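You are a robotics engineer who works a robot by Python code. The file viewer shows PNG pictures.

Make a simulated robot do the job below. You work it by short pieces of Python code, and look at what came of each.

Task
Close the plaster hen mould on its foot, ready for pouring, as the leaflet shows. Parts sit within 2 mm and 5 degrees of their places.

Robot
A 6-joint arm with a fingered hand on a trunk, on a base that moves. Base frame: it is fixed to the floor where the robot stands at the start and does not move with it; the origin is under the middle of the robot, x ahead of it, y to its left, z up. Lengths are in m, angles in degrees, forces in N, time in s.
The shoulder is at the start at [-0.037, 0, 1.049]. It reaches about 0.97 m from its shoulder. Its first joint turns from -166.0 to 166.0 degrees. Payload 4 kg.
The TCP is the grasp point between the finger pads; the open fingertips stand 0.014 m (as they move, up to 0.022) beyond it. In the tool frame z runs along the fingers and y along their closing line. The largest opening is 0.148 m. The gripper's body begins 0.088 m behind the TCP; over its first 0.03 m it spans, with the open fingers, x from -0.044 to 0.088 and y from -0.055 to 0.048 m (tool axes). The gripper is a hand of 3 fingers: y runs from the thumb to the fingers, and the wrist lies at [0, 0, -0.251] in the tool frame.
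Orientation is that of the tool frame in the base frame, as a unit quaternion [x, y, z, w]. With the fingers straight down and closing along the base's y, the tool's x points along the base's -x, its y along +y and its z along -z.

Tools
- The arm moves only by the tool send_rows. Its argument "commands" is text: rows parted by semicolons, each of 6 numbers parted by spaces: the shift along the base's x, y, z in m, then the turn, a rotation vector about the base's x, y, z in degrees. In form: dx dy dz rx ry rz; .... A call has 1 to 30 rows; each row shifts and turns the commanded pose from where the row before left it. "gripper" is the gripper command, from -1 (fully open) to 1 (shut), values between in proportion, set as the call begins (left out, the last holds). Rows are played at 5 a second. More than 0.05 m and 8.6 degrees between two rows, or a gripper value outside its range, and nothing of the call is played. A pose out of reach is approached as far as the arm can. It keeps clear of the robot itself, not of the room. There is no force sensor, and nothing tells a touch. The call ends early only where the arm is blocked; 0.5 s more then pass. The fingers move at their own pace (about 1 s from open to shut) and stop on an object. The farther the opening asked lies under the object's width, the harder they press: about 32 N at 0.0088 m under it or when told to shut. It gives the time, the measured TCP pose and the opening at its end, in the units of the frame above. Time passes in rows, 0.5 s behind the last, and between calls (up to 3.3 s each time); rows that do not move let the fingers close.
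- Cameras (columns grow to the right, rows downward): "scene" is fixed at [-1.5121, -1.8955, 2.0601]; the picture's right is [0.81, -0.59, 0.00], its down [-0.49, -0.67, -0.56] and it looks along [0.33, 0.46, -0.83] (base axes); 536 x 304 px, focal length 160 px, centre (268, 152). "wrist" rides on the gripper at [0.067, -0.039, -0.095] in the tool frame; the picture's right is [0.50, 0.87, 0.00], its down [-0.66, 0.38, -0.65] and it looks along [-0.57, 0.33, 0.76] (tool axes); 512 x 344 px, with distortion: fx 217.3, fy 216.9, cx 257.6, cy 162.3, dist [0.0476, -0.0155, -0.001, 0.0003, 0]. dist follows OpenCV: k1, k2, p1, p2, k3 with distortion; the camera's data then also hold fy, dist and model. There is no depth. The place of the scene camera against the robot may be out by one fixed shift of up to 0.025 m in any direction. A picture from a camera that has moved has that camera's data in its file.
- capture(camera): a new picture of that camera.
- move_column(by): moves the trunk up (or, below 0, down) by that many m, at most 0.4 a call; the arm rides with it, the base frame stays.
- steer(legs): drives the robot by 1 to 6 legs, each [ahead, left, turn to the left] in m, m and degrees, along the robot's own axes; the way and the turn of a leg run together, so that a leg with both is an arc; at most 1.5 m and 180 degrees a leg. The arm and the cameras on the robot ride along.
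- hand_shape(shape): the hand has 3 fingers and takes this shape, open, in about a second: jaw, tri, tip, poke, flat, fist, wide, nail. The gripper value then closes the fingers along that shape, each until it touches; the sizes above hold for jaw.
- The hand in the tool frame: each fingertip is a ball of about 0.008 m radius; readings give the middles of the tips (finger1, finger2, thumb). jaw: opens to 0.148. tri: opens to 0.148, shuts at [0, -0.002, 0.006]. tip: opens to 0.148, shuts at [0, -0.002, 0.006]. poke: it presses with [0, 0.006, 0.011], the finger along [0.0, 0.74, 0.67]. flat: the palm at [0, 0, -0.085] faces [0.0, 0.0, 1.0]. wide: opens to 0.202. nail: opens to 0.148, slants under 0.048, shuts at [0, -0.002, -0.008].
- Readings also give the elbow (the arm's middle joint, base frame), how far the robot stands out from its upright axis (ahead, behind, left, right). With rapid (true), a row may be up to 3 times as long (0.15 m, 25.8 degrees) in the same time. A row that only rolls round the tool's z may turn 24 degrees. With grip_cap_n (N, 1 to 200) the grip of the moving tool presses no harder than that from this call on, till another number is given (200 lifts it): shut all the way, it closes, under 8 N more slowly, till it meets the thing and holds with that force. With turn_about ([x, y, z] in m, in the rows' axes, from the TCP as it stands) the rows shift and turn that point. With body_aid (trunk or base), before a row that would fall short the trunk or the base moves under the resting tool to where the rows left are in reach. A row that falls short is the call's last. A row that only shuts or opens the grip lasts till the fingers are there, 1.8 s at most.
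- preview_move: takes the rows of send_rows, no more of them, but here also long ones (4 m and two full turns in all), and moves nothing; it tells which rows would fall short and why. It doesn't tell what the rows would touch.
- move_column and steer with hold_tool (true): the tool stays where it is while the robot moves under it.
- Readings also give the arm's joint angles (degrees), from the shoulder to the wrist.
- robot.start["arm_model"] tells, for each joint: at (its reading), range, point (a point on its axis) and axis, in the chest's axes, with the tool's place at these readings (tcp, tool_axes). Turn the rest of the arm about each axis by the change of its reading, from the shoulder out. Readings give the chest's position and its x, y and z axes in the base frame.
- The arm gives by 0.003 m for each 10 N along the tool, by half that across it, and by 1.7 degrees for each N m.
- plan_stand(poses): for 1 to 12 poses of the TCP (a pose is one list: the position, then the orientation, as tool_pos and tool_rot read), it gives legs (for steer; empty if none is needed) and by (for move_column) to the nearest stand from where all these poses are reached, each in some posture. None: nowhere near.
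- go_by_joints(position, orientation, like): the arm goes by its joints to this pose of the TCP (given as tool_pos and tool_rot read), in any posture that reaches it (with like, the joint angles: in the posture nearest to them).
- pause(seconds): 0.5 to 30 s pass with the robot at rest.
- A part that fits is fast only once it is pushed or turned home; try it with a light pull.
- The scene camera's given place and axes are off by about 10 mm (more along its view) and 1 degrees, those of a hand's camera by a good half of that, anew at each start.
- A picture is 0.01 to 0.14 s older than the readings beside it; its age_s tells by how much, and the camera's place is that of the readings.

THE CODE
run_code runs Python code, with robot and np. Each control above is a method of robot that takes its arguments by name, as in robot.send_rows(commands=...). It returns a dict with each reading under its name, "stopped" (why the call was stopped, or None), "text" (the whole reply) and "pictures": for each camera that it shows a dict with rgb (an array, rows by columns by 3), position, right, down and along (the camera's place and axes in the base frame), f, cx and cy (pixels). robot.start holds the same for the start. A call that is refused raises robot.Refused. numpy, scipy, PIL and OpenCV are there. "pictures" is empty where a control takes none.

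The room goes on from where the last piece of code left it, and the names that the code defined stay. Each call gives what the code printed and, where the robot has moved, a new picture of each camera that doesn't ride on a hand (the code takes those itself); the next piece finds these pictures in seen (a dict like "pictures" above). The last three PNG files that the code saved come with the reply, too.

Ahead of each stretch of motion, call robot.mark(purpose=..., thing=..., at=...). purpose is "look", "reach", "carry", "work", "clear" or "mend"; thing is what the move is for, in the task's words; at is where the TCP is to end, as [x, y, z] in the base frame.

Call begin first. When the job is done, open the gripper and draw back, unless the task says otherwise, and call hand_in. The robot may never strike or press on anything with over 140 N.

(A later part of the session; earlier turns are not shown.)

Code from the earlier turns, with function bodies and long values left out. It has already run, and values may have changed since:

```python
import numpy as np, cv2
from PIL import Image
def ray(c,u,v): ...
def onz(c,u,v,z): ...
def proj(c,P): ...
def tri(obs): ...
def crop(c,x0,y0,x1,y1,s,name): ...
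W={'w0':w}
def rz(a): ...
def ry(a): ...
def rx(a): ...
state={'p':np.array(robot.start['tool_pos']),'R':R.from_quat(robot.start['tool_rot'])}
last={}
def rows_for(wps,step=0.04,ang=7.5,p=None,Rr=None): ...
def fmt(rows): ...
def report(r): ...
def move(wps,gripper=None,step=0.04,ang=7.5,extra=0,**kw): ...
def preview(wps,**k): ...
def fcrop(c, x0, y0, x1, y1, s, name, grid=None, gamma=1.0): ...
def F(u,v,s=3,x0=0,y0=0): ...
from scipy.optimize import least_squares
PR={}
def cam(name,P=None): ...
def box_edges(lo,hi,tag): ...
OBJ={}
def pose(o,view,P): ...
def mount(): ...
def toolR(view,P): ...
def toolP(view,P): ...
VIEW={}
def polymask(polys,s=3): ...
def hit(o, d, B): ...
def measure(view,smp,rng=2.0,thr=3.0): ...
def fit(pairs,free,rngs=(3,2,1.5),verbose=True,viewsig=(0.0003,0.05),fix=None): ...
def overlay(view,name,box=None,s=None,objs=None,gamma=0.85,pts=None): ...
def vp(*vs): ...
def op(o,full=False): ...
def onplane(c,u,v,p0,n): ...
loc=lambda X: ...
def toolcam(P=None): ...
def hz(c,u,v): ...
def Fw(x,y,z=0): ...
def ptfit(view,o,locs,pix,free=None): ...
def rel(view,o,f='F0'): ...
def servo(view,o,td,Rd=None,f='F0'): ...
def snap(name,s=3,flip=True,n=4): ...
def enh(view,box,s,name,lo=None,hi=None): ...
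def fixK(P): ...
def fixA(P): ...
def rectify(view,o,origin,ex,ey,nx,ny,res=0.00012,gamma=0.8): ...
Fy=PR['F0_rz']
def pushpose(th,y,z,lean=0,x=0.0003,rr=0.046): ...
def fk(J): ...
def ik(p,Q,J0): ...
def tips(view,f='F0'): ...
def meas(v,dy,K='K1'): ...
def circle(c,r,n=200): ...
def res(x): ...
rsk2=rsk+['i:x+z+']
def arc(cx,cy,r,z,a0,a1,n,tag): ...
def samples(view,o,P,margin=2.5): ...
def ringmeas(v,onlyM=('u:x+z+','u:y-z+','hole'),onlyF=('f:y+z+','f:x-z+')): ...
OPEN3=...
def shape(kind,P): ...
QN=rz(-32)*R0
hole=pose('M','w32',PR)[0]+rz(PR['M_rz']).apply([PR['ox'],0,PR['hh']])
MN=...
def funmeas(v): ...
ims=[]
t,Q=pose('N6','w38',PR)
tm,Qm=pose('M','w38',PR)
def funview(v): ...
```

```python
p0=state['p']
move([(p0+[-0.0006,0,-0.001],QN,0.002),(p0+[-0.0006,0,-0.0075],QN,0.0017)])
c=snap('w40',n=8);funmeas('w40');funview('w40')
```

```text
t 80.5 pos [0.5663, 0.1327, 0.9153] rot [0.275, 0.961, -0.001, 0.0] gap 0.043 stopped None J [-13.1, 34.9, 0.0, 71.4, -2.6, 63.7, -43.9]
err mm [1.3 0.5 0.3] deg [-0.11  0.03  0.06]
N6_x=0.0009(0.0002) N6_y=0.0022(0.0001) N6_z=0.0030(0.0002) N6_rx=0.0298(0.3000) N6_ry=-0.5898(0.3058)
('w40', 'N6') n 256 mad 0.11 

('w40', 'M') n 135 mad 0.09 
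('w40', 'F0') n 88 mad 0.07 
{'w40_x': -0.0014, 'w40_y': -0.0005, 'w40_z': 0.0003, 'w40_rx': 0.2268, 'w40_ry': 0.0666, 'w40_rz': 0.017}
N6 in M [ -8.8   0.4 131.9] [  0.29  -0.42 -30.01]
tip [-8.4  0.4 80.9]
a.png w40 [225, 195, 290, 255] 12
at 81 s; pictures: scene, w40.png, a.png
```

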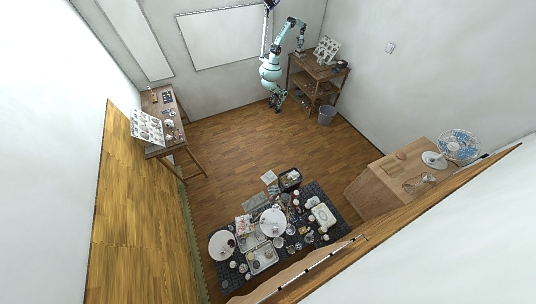

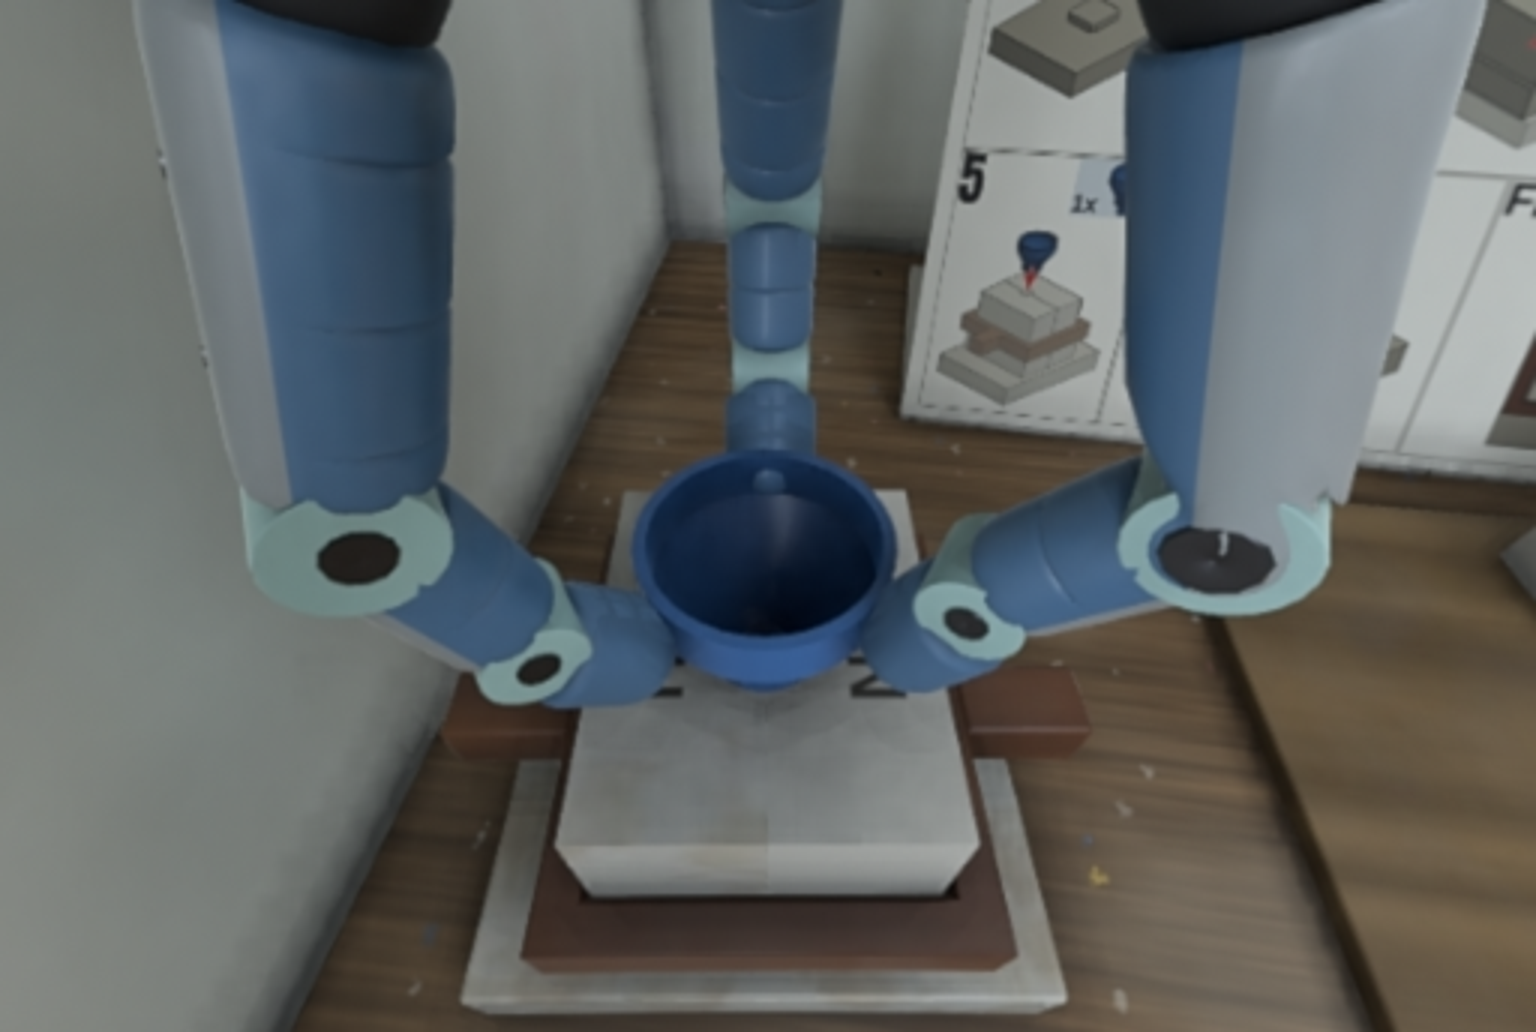

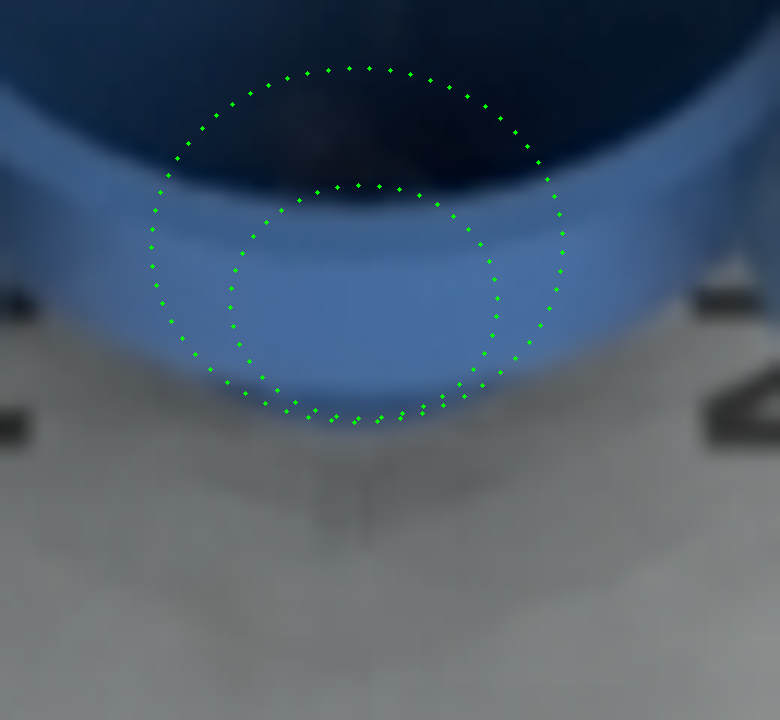

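```python
p0=state['p']
move([(p0+[0.0004,-0.0002,-0.0105],QN,0.0018)])
c=snap('w41',n=8);funmeas('w41');funview('w41')
```

```text
t 82.1 pos [0.5667, 0.1312, 0.9073] rot [0.275, 0.961, -0.001, 0.001] gap 0.043 stopped None J [-13.0, 35.6, 0.0, 71.8, -2.6, 62.6, -44.0]
err mm [ 1.3 -0.8  2.8] deg [-0.14 -0.08  0.06]
N6_x=0.0009(0.0002) N6_y=0.0022(0.0001) N6_z=0.0034(0.0002) N6_rx=-0.0683(0.2895) N6_ry=-0.4361(0.3111)
('w41', 'N6') n 252 mad 0.12 

('w41', 'M') n 100 mad 0.16 
('w41', 'F0') n 89 mad 0.08 
{'w41_x': 0.0013, 'w41_y': 0.0001, 'w41_z': 0.0011, 'w41_rx': 0.2302, 'w41_ry': -0.0597, 'w41_rz': 0.1077}
N6 in M [-3.100e+00  1.000e-01  1.234e+02] [  0.25  -0.32 -30.12]
tip [-2.8  0.1 72.4]
a.png w41 [225, 195, 290, 255] 12
at 82 s; pictures: scene, w41.png, a.png
```

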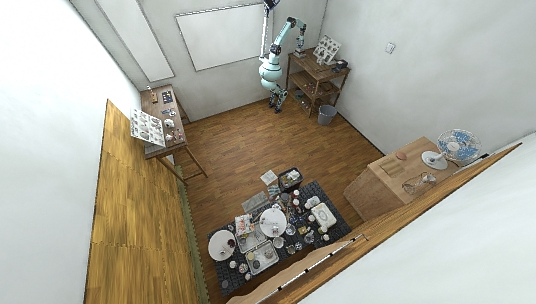

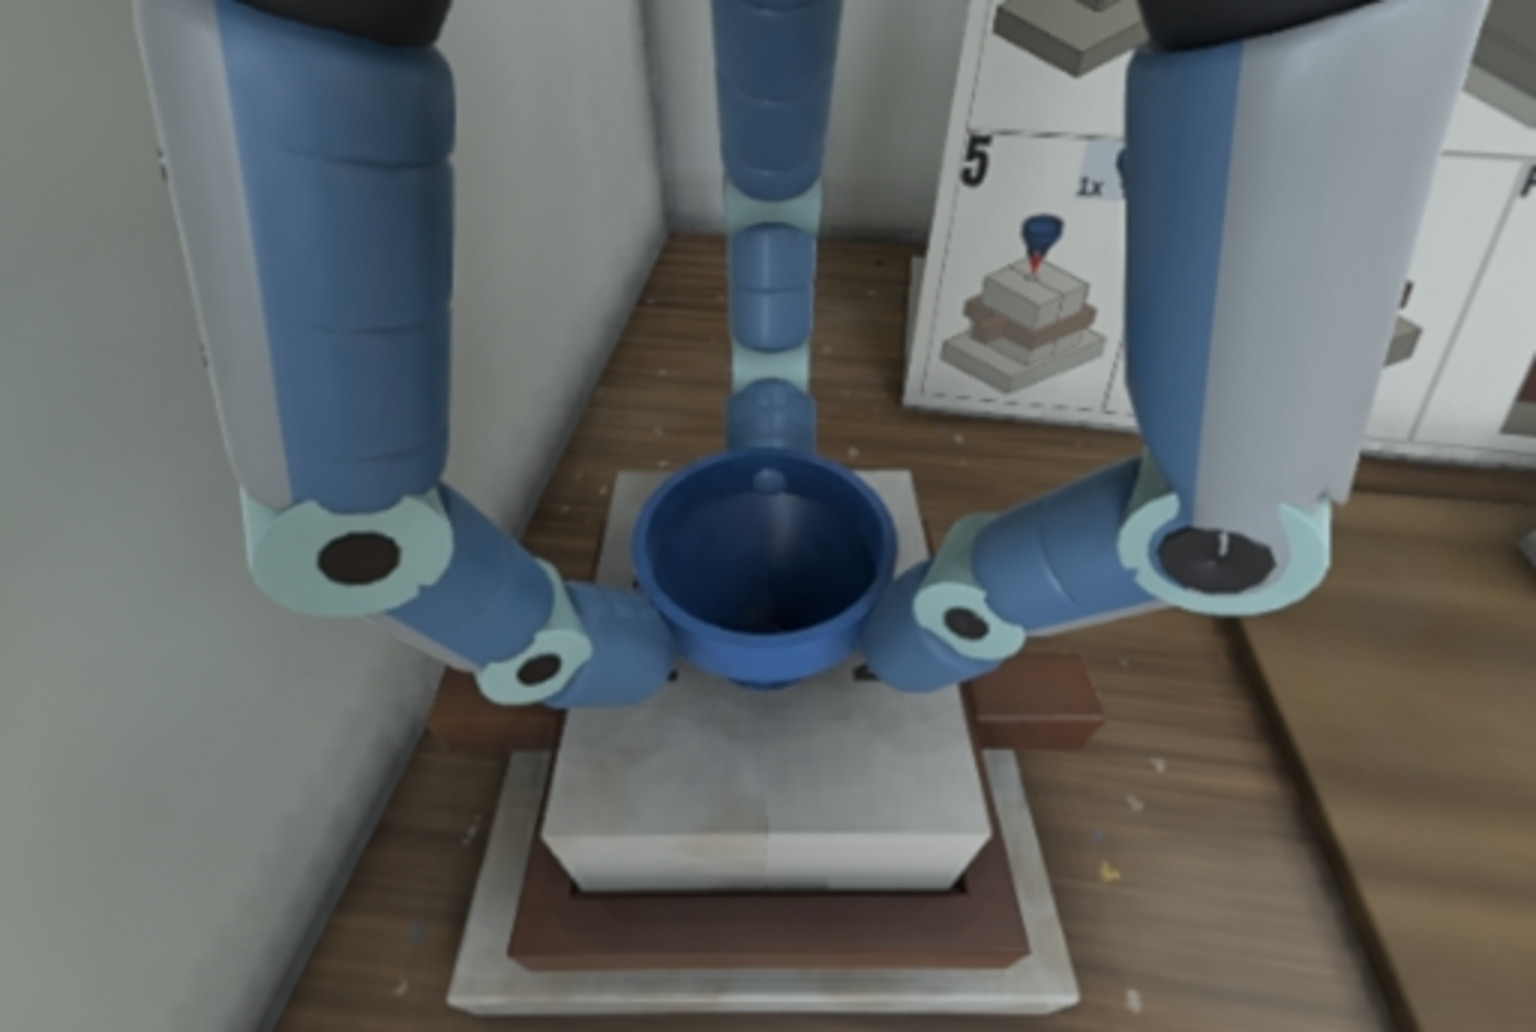

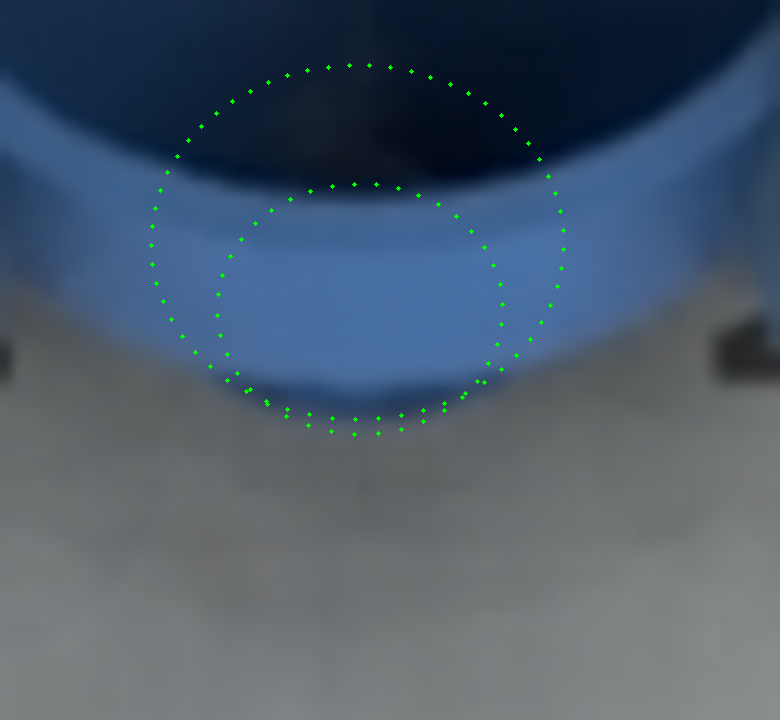

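```python
PR.update({k:PR[k.replace('w41','w40')] for k in vp('w41')})
ptv='w41';a,t_,h=PR['ha'],PR['ht'],PR['hh']
def viewpts(v,pix):
    free=vp(v)
    def res(x):
        P=dict(PR);P.update(zip(free,x));t,Q=pose('M',v,P)
        return np.r_[(proj(cam(v,P),t+Q.apply([(a,t_,h),(a,-t_,h),(-a,-t_,h),(-a,t_,h)]))-np.array(pix)).ravel()/0.5,x[:3]/0.002,x[3:]/0.15]
    s=least_squares(res,np.zeros(6),x_scale='jac');PR.update(zip(free,s.x));print(s.x.round(4),s.fun.round(1))
viewpts('w41',[F(617,472),F(910,471),F(991,833),F(543,834)])
fit([('w41',o) for o in('M','F0')],vp('w41'),rngs=(2,1.5),viewsig=(0.0015,0.12));rel('w41','N6','M')
overlay('w41','a.png',box=(140,140,375,344))
```

```text
[-0.0038  0.001   0.0016 -0.0101  0.0353  0.1114] [-0.4  0.2  0.8  0.2 -0.5  0.4  0.2 -0.7 -1.9  0.5  0.8 -0.1  0.2  0.7]

('w41', 'M') n 180 mad 0.08 
('w41', 'F0') n 91 mad 0.08 
N6 in M [-8.100e+00  1.000e-01  1.234e+02] [  0.21  -0.24 -30.07]
a.png w41 [140, 140, 375, 344] 5
at 82 s; pictures: a.png
```

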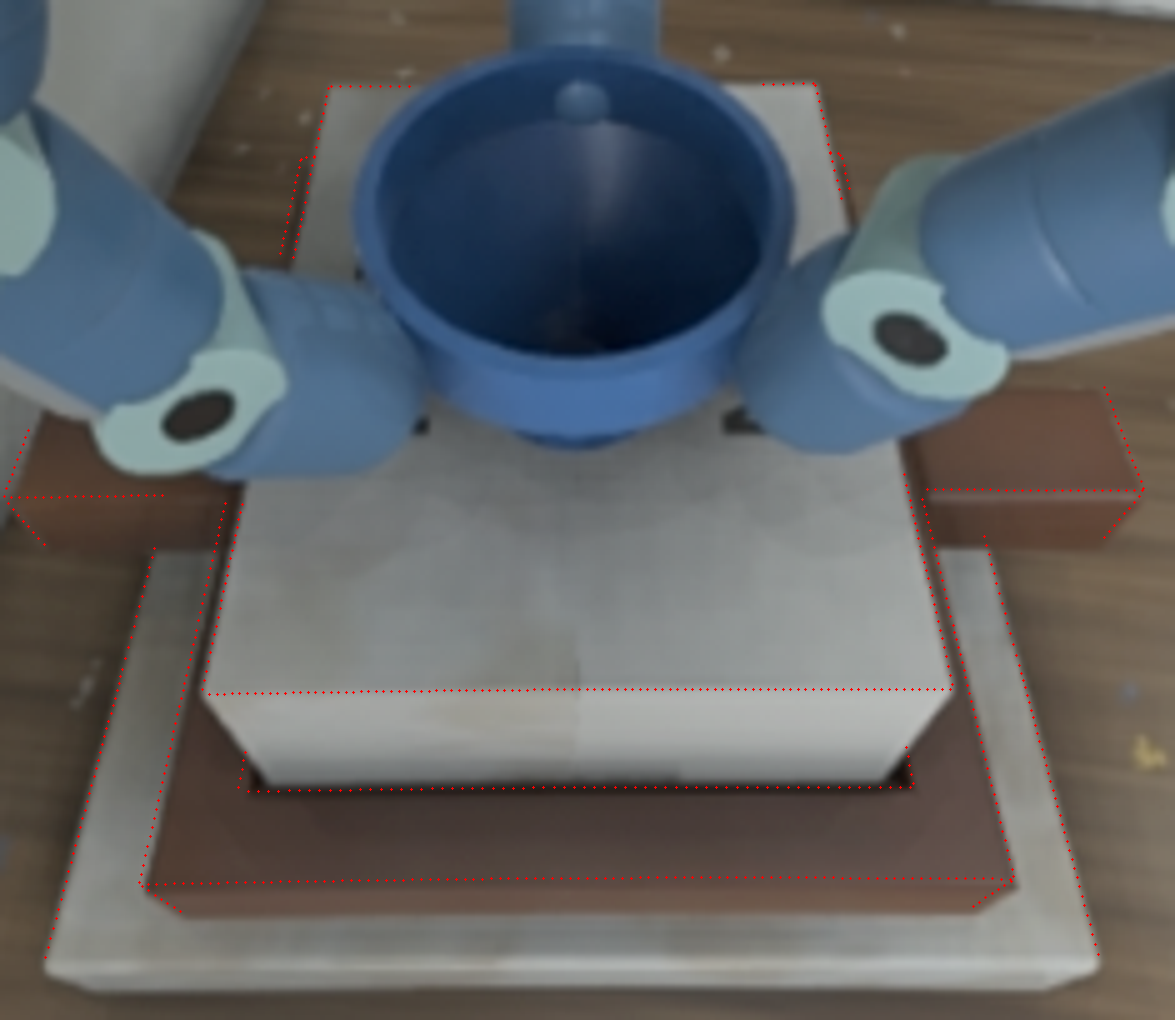

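```python
end=np.array([0.44,0.095,0.975])
robot.mark(purpose='clear',thing='funnel and closed mould',at=end.tolist())
r=robot.send_rows(commands='0 0 0 0 0 0',gripper=-1);report(r)
c=snap('w42',n=6)
p0=state['p']
move([(p0+[0,0,0.014],QN,0.014),(p0+[-0.004,-0.002,0.048],QN,0.018),(p0+[-0.03,-0.01,0.064],QN,0.032),(end,QN,0.035)])
c=snap('w43',n=8)
```

```text
t 83.9 pos [0.5672, 0.1326, 0.9056] rot [0.275, 0.961, 0.0, 0.0] gap 0.147 stopped None J [-13.0, 35.7, 0.0, 71.9, -2.6, 62.4, -44.0]
t 85.8 pos [0.4394, 0.0955, 0.9741] rot [0.276, 0.961, 0.0, 0.002] gap 0.147 stopped None J [-12.4, 11.8, 0.0, 101.1, -2.7, 56.8, -44.3]
err mm [-0.6  0.5 -0.9] deg [-0.06 -0.22 -0.05]
at 86 s; pictures: scene, w42.png, w43.png
```

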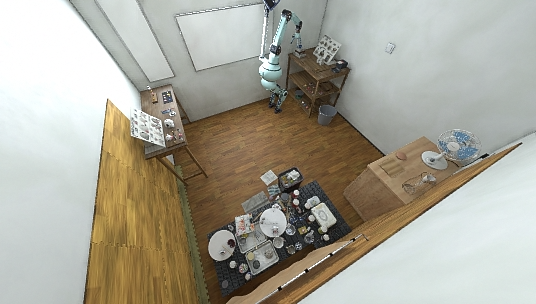

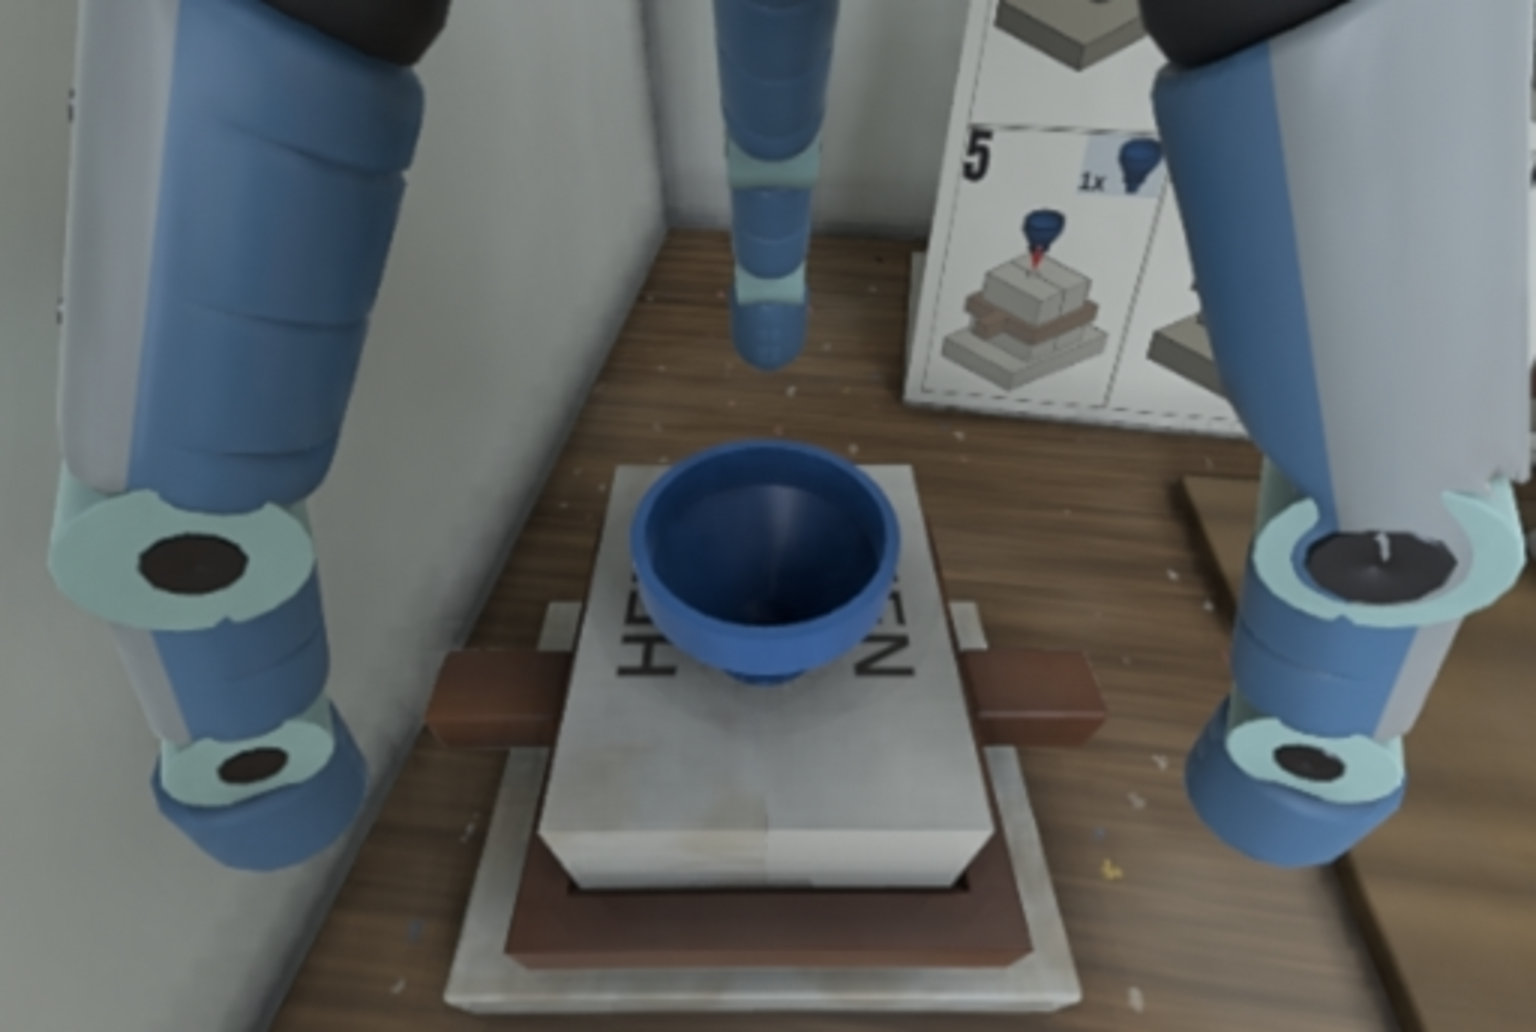

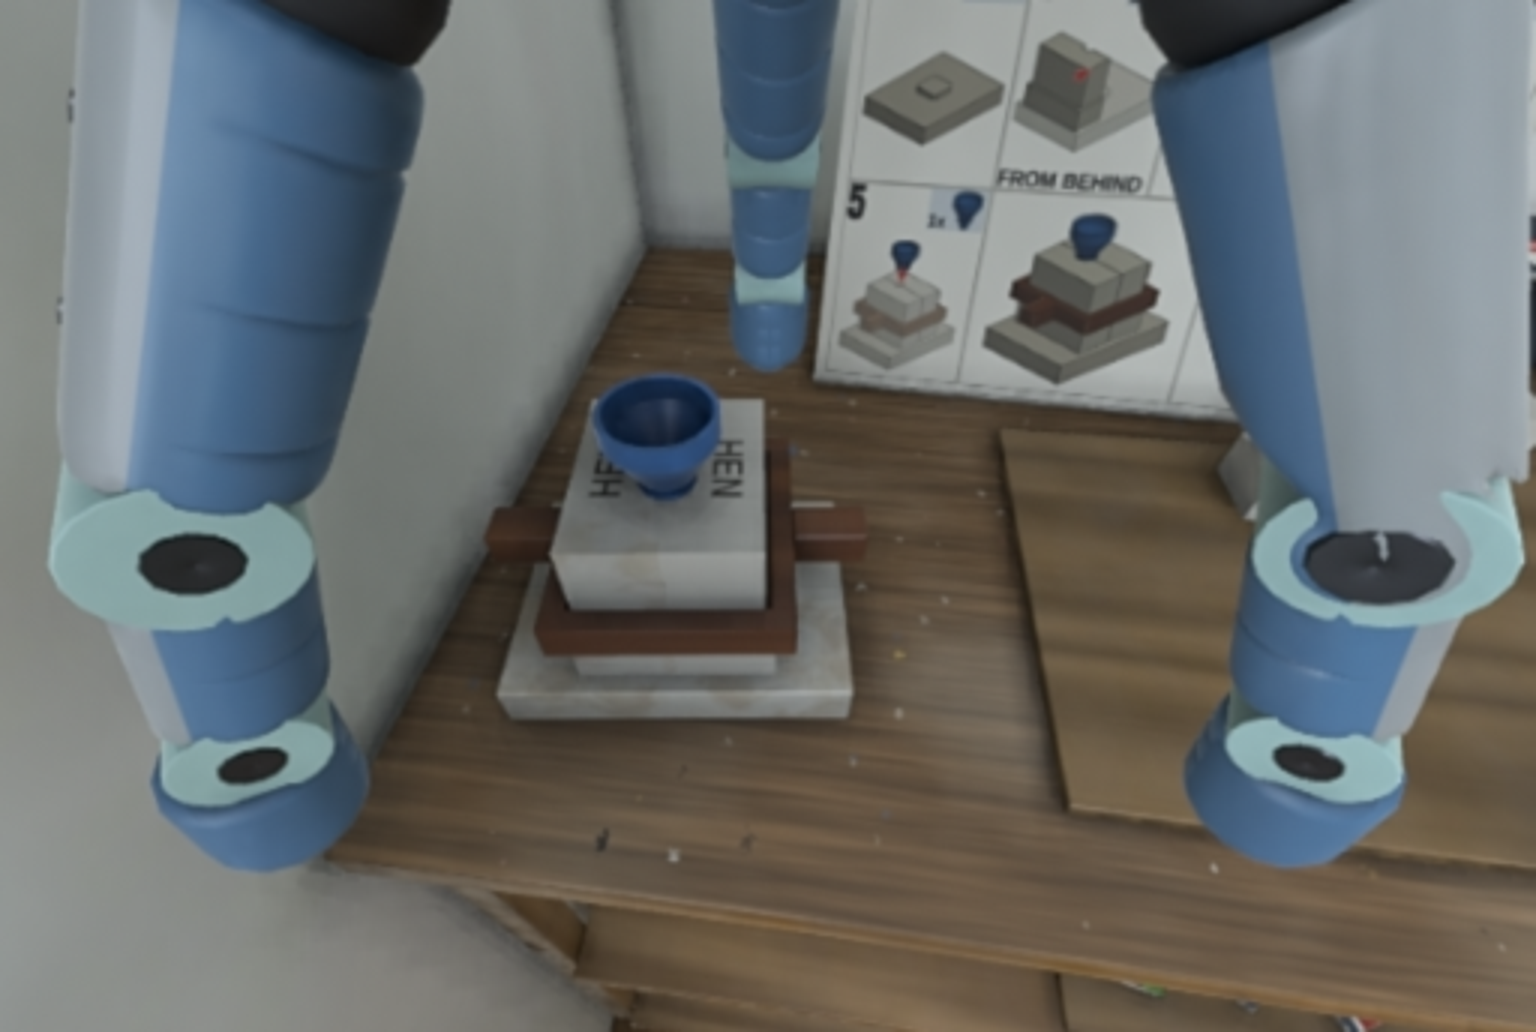

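```python
OBJ['N2']=('fun',None);tm,Qm=pose('M','w42',PR);n=tm+Qm.apply([-0.008,0,0.1234]);PR.update(N2_x=n[0],N2_y=n[1],N2_z=n[2],N2_rx=0,N2_ry=0)
viewpts('w42',[F(616,466),F(911,465),F(993,828),F(539,831)]);viewpts('w43',[F(592,400),F(765,399),F(767,548),F(550,551)])
m42=np.maximum(OPEN3,polymask([[(628,540),(680,455),(770,436),(860,460),(903,540),(870,640),(790,690),(745,690),(665,640)]]))
m43=np.maximum(OPEN3,polymask([[(592,410),(620,380),(680,373),(720,400),(718,450),(695,497),(640,497),(600,450)]]))
sk=[s for s in rsk2 if s not in('o:x-z-',)]+['i:x-z+','i:y+z+','i:y-z+']
VIEW['w42']=dict(objs=['M','R1','F0'],mask=m42,skip={'R1':sk},only={'M':['u:x+z+','u:y-z+','u:x-z+','u:y+z+'],'F0':['f:x+z+','f:y+z+','f:y-z+','f:x-z-']})
VIEW['w43']=dict(objs=['M','R1','F0'],mask=m43,skip={'R1':sk},only={'M':['u:x+z+','u:y-z+','u:x-z+','u:y+z+','l:x-y-','l:x-y+','l:x-z-'],'F0':['f:y+z+','f:y-z+','f:x-z-','f:x-z+','f:x-y-','f:x-y+']})
V4=('w32','w42','w43');PR['R1_z']=PR['M_z']+0.0325
fit([(v,o) for v in V4 for o in('M','R1','F0')],vp(*V4)+op('R1',True)+['M_x','M_y','M_rz','rh','hh','ha','ht'],rngs=(2.5,2,1.5),viewsig=(0.002,0.12))
rel('w43','M');rel('w43','R1');rel('w43','R1','M')
print('ring top below mould top mm',(PR['M_z']+PR['hh']-PR['R1_z']-PR['rh'])*1000,'underside below mould top',(PR['M_z']+PR['hh']-PR['R1_z'])*1000)
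overlay('w43','a.png',box=(150,115,300,250))
for v in('w42','w43'): VIEW[v+'_']=VIEW[v];VIEW[v]=dict(objs=['N2'],mask=OPEN3)
fit([('w42','N2'),('w43','N2')],['N2_x','N2_y','N2_z','N2_rx','N2_ry'],rngs=(2,1.2,1));rel('w43','N2','M')
for v in('w42','w43'): VIEW[v]=VIEW.pop(v+'_')
fcrop(W['w43'],150,115,300,250,8,'b.png',gamma=0.7)
```

```text
[-0.0029 -0.0003  0.0004  0.0123  0.0398  0.0205] [-0.1  0.2  0.8 -0.1 -0.5 -0.4 -0.   0.2 -1.4 -0.2  0.2  0.1  0.3  0.1]
[-0.0023  0.0018  0.001   0.064  -0.1036  0.0174] [-0.2  1.8  0.7  1.2  0.5 -2.  -0.6 -0.6 -1.2  0.9  0.5  0.4 -0.7  0.1]
R1_x=0.5757(0.0001) R1_y=0.1336(0.0001) R1_z=0.8207(0.0004) R1_rx=-0.0947(0.1599) R1_ry=0.0800(0.2069) R1_rz=-2.0640(0.0705) M_x=0.5750(0.0002) M_y=0.1341(0.0001) M_rz=-2.0544(0.0704) rh=0.0194(0.0003) hh=0.0879(0.0003) ha=0.0494(0.0001) ht=0.0416(0.0001)
('w32', 'M') n 258 mad 0.09 hole 0.6
('w32', 'R1') n 332 mad 0.15 o:x+y+ -0.4 s:x-y- -0.4 s:x-z+ -1.2
('w32', 'F0') n 93 mad 0.57 f:x+z+ 0.8 f:x-z+ -0.5
('w42', 'M') n 237 mad 0.05 
('w42', 'R1') n 359 mad 0.23 o:y-z+ -0.4 s:x-y- 0.4 s:y-z+ 0.4 t:x-z+ 1.0
('w42', 'F0') n 210 mad 0.10 
('w43', 'M') n 135 mad 0.22 l:x-z- -0.9
('w43', 'R1') n 194 mad 0.21 o:x+z+ 0.9 o:x-y- -0.4 s:x+z+ 0.5 s:x-y- -0.4 s:x-z+ 1.1 t:x-z+ 1.0
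('w43', 'F0') n 152 mad 0.11 f:x-y+ -0.4 f:x-y- 0.5 f:x-z+ -1.3
M in F0 [-0.8 -0.1  0. ] [0.   0.   0.09]
R1 in F0 [-0.1 -0.6 33.6] [-0.09  0.08  0.08]
R1 in M [ 0.7 -0.5 33.6] [-0.09  0.08 -0.01]
ring top below mould top mm 34.93574311342193 underside below mould top 54.31137857184376
a.png w43 [150, 115, 300, 250] 8
N2_x=0.5682(0.0002) N2_y=0.1346(0.0000) N2_z=0.9108(0.0002) N2_rx=-0.1849(0.2482) N2_ry=-0.0577(0.2290)
('w42', 'N2') n 302 mad 0.10 
('w43', 'N2') n 90 mad 0.26 
N2 in M [ -6.8   0.2 123.7] [-0.18 -0.06  2.05]
at 86 s; pictures: a.png, b.png
```

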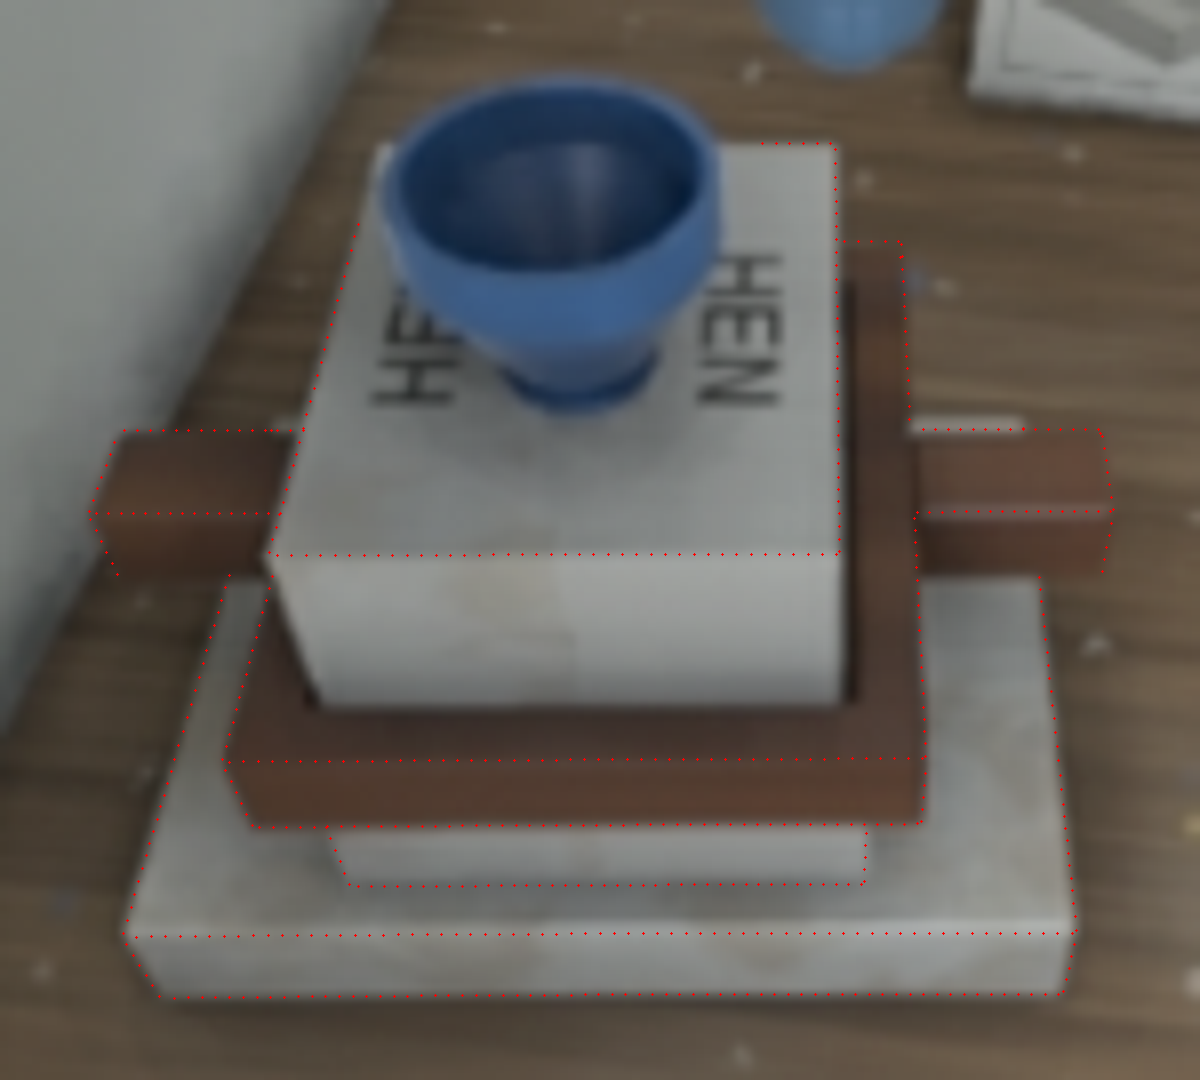

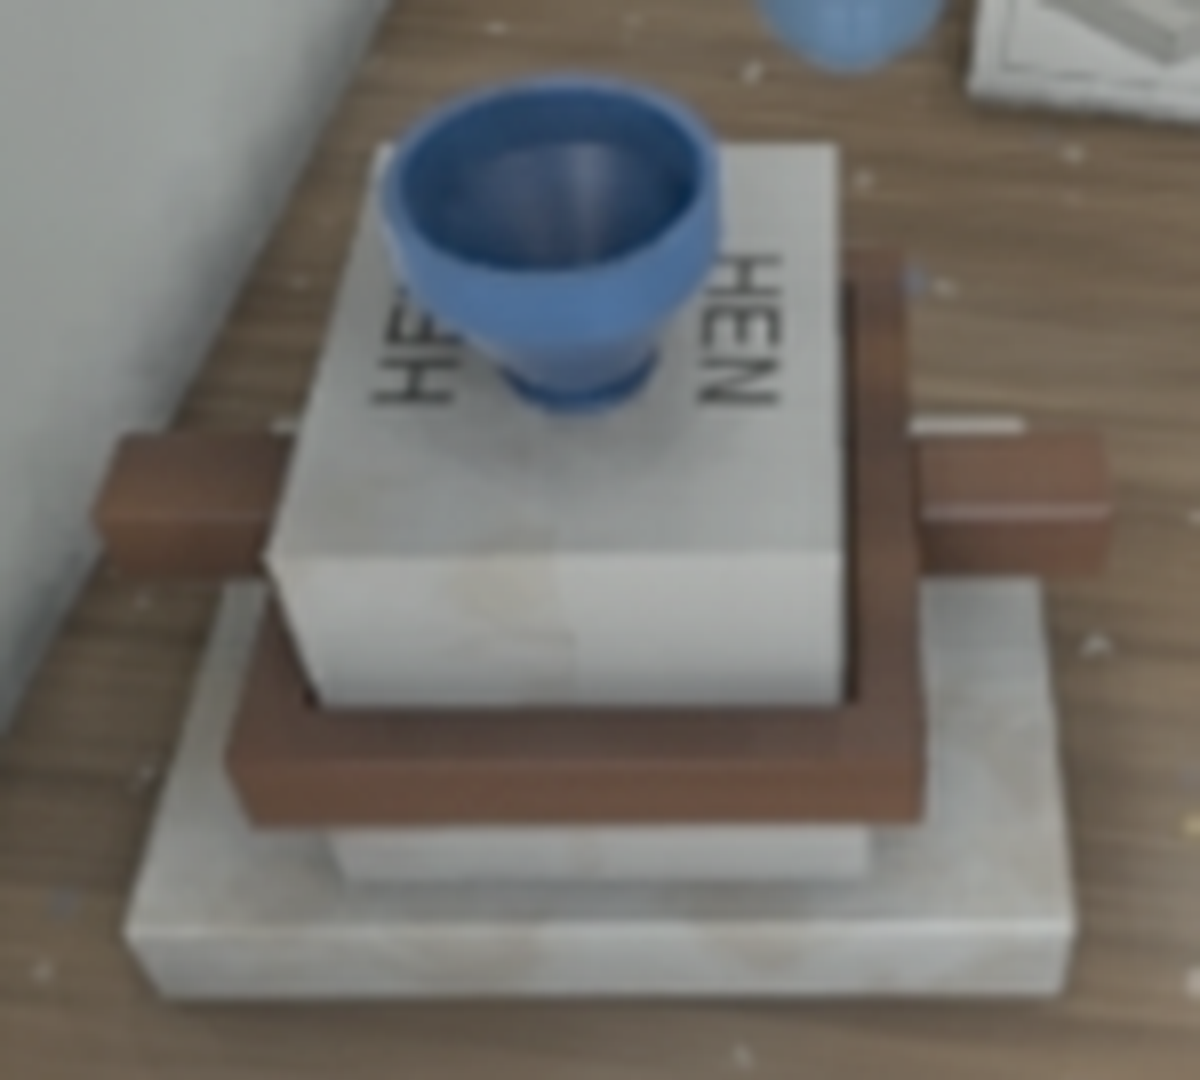

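Request:
hand_in()

```text
Handed in.
```

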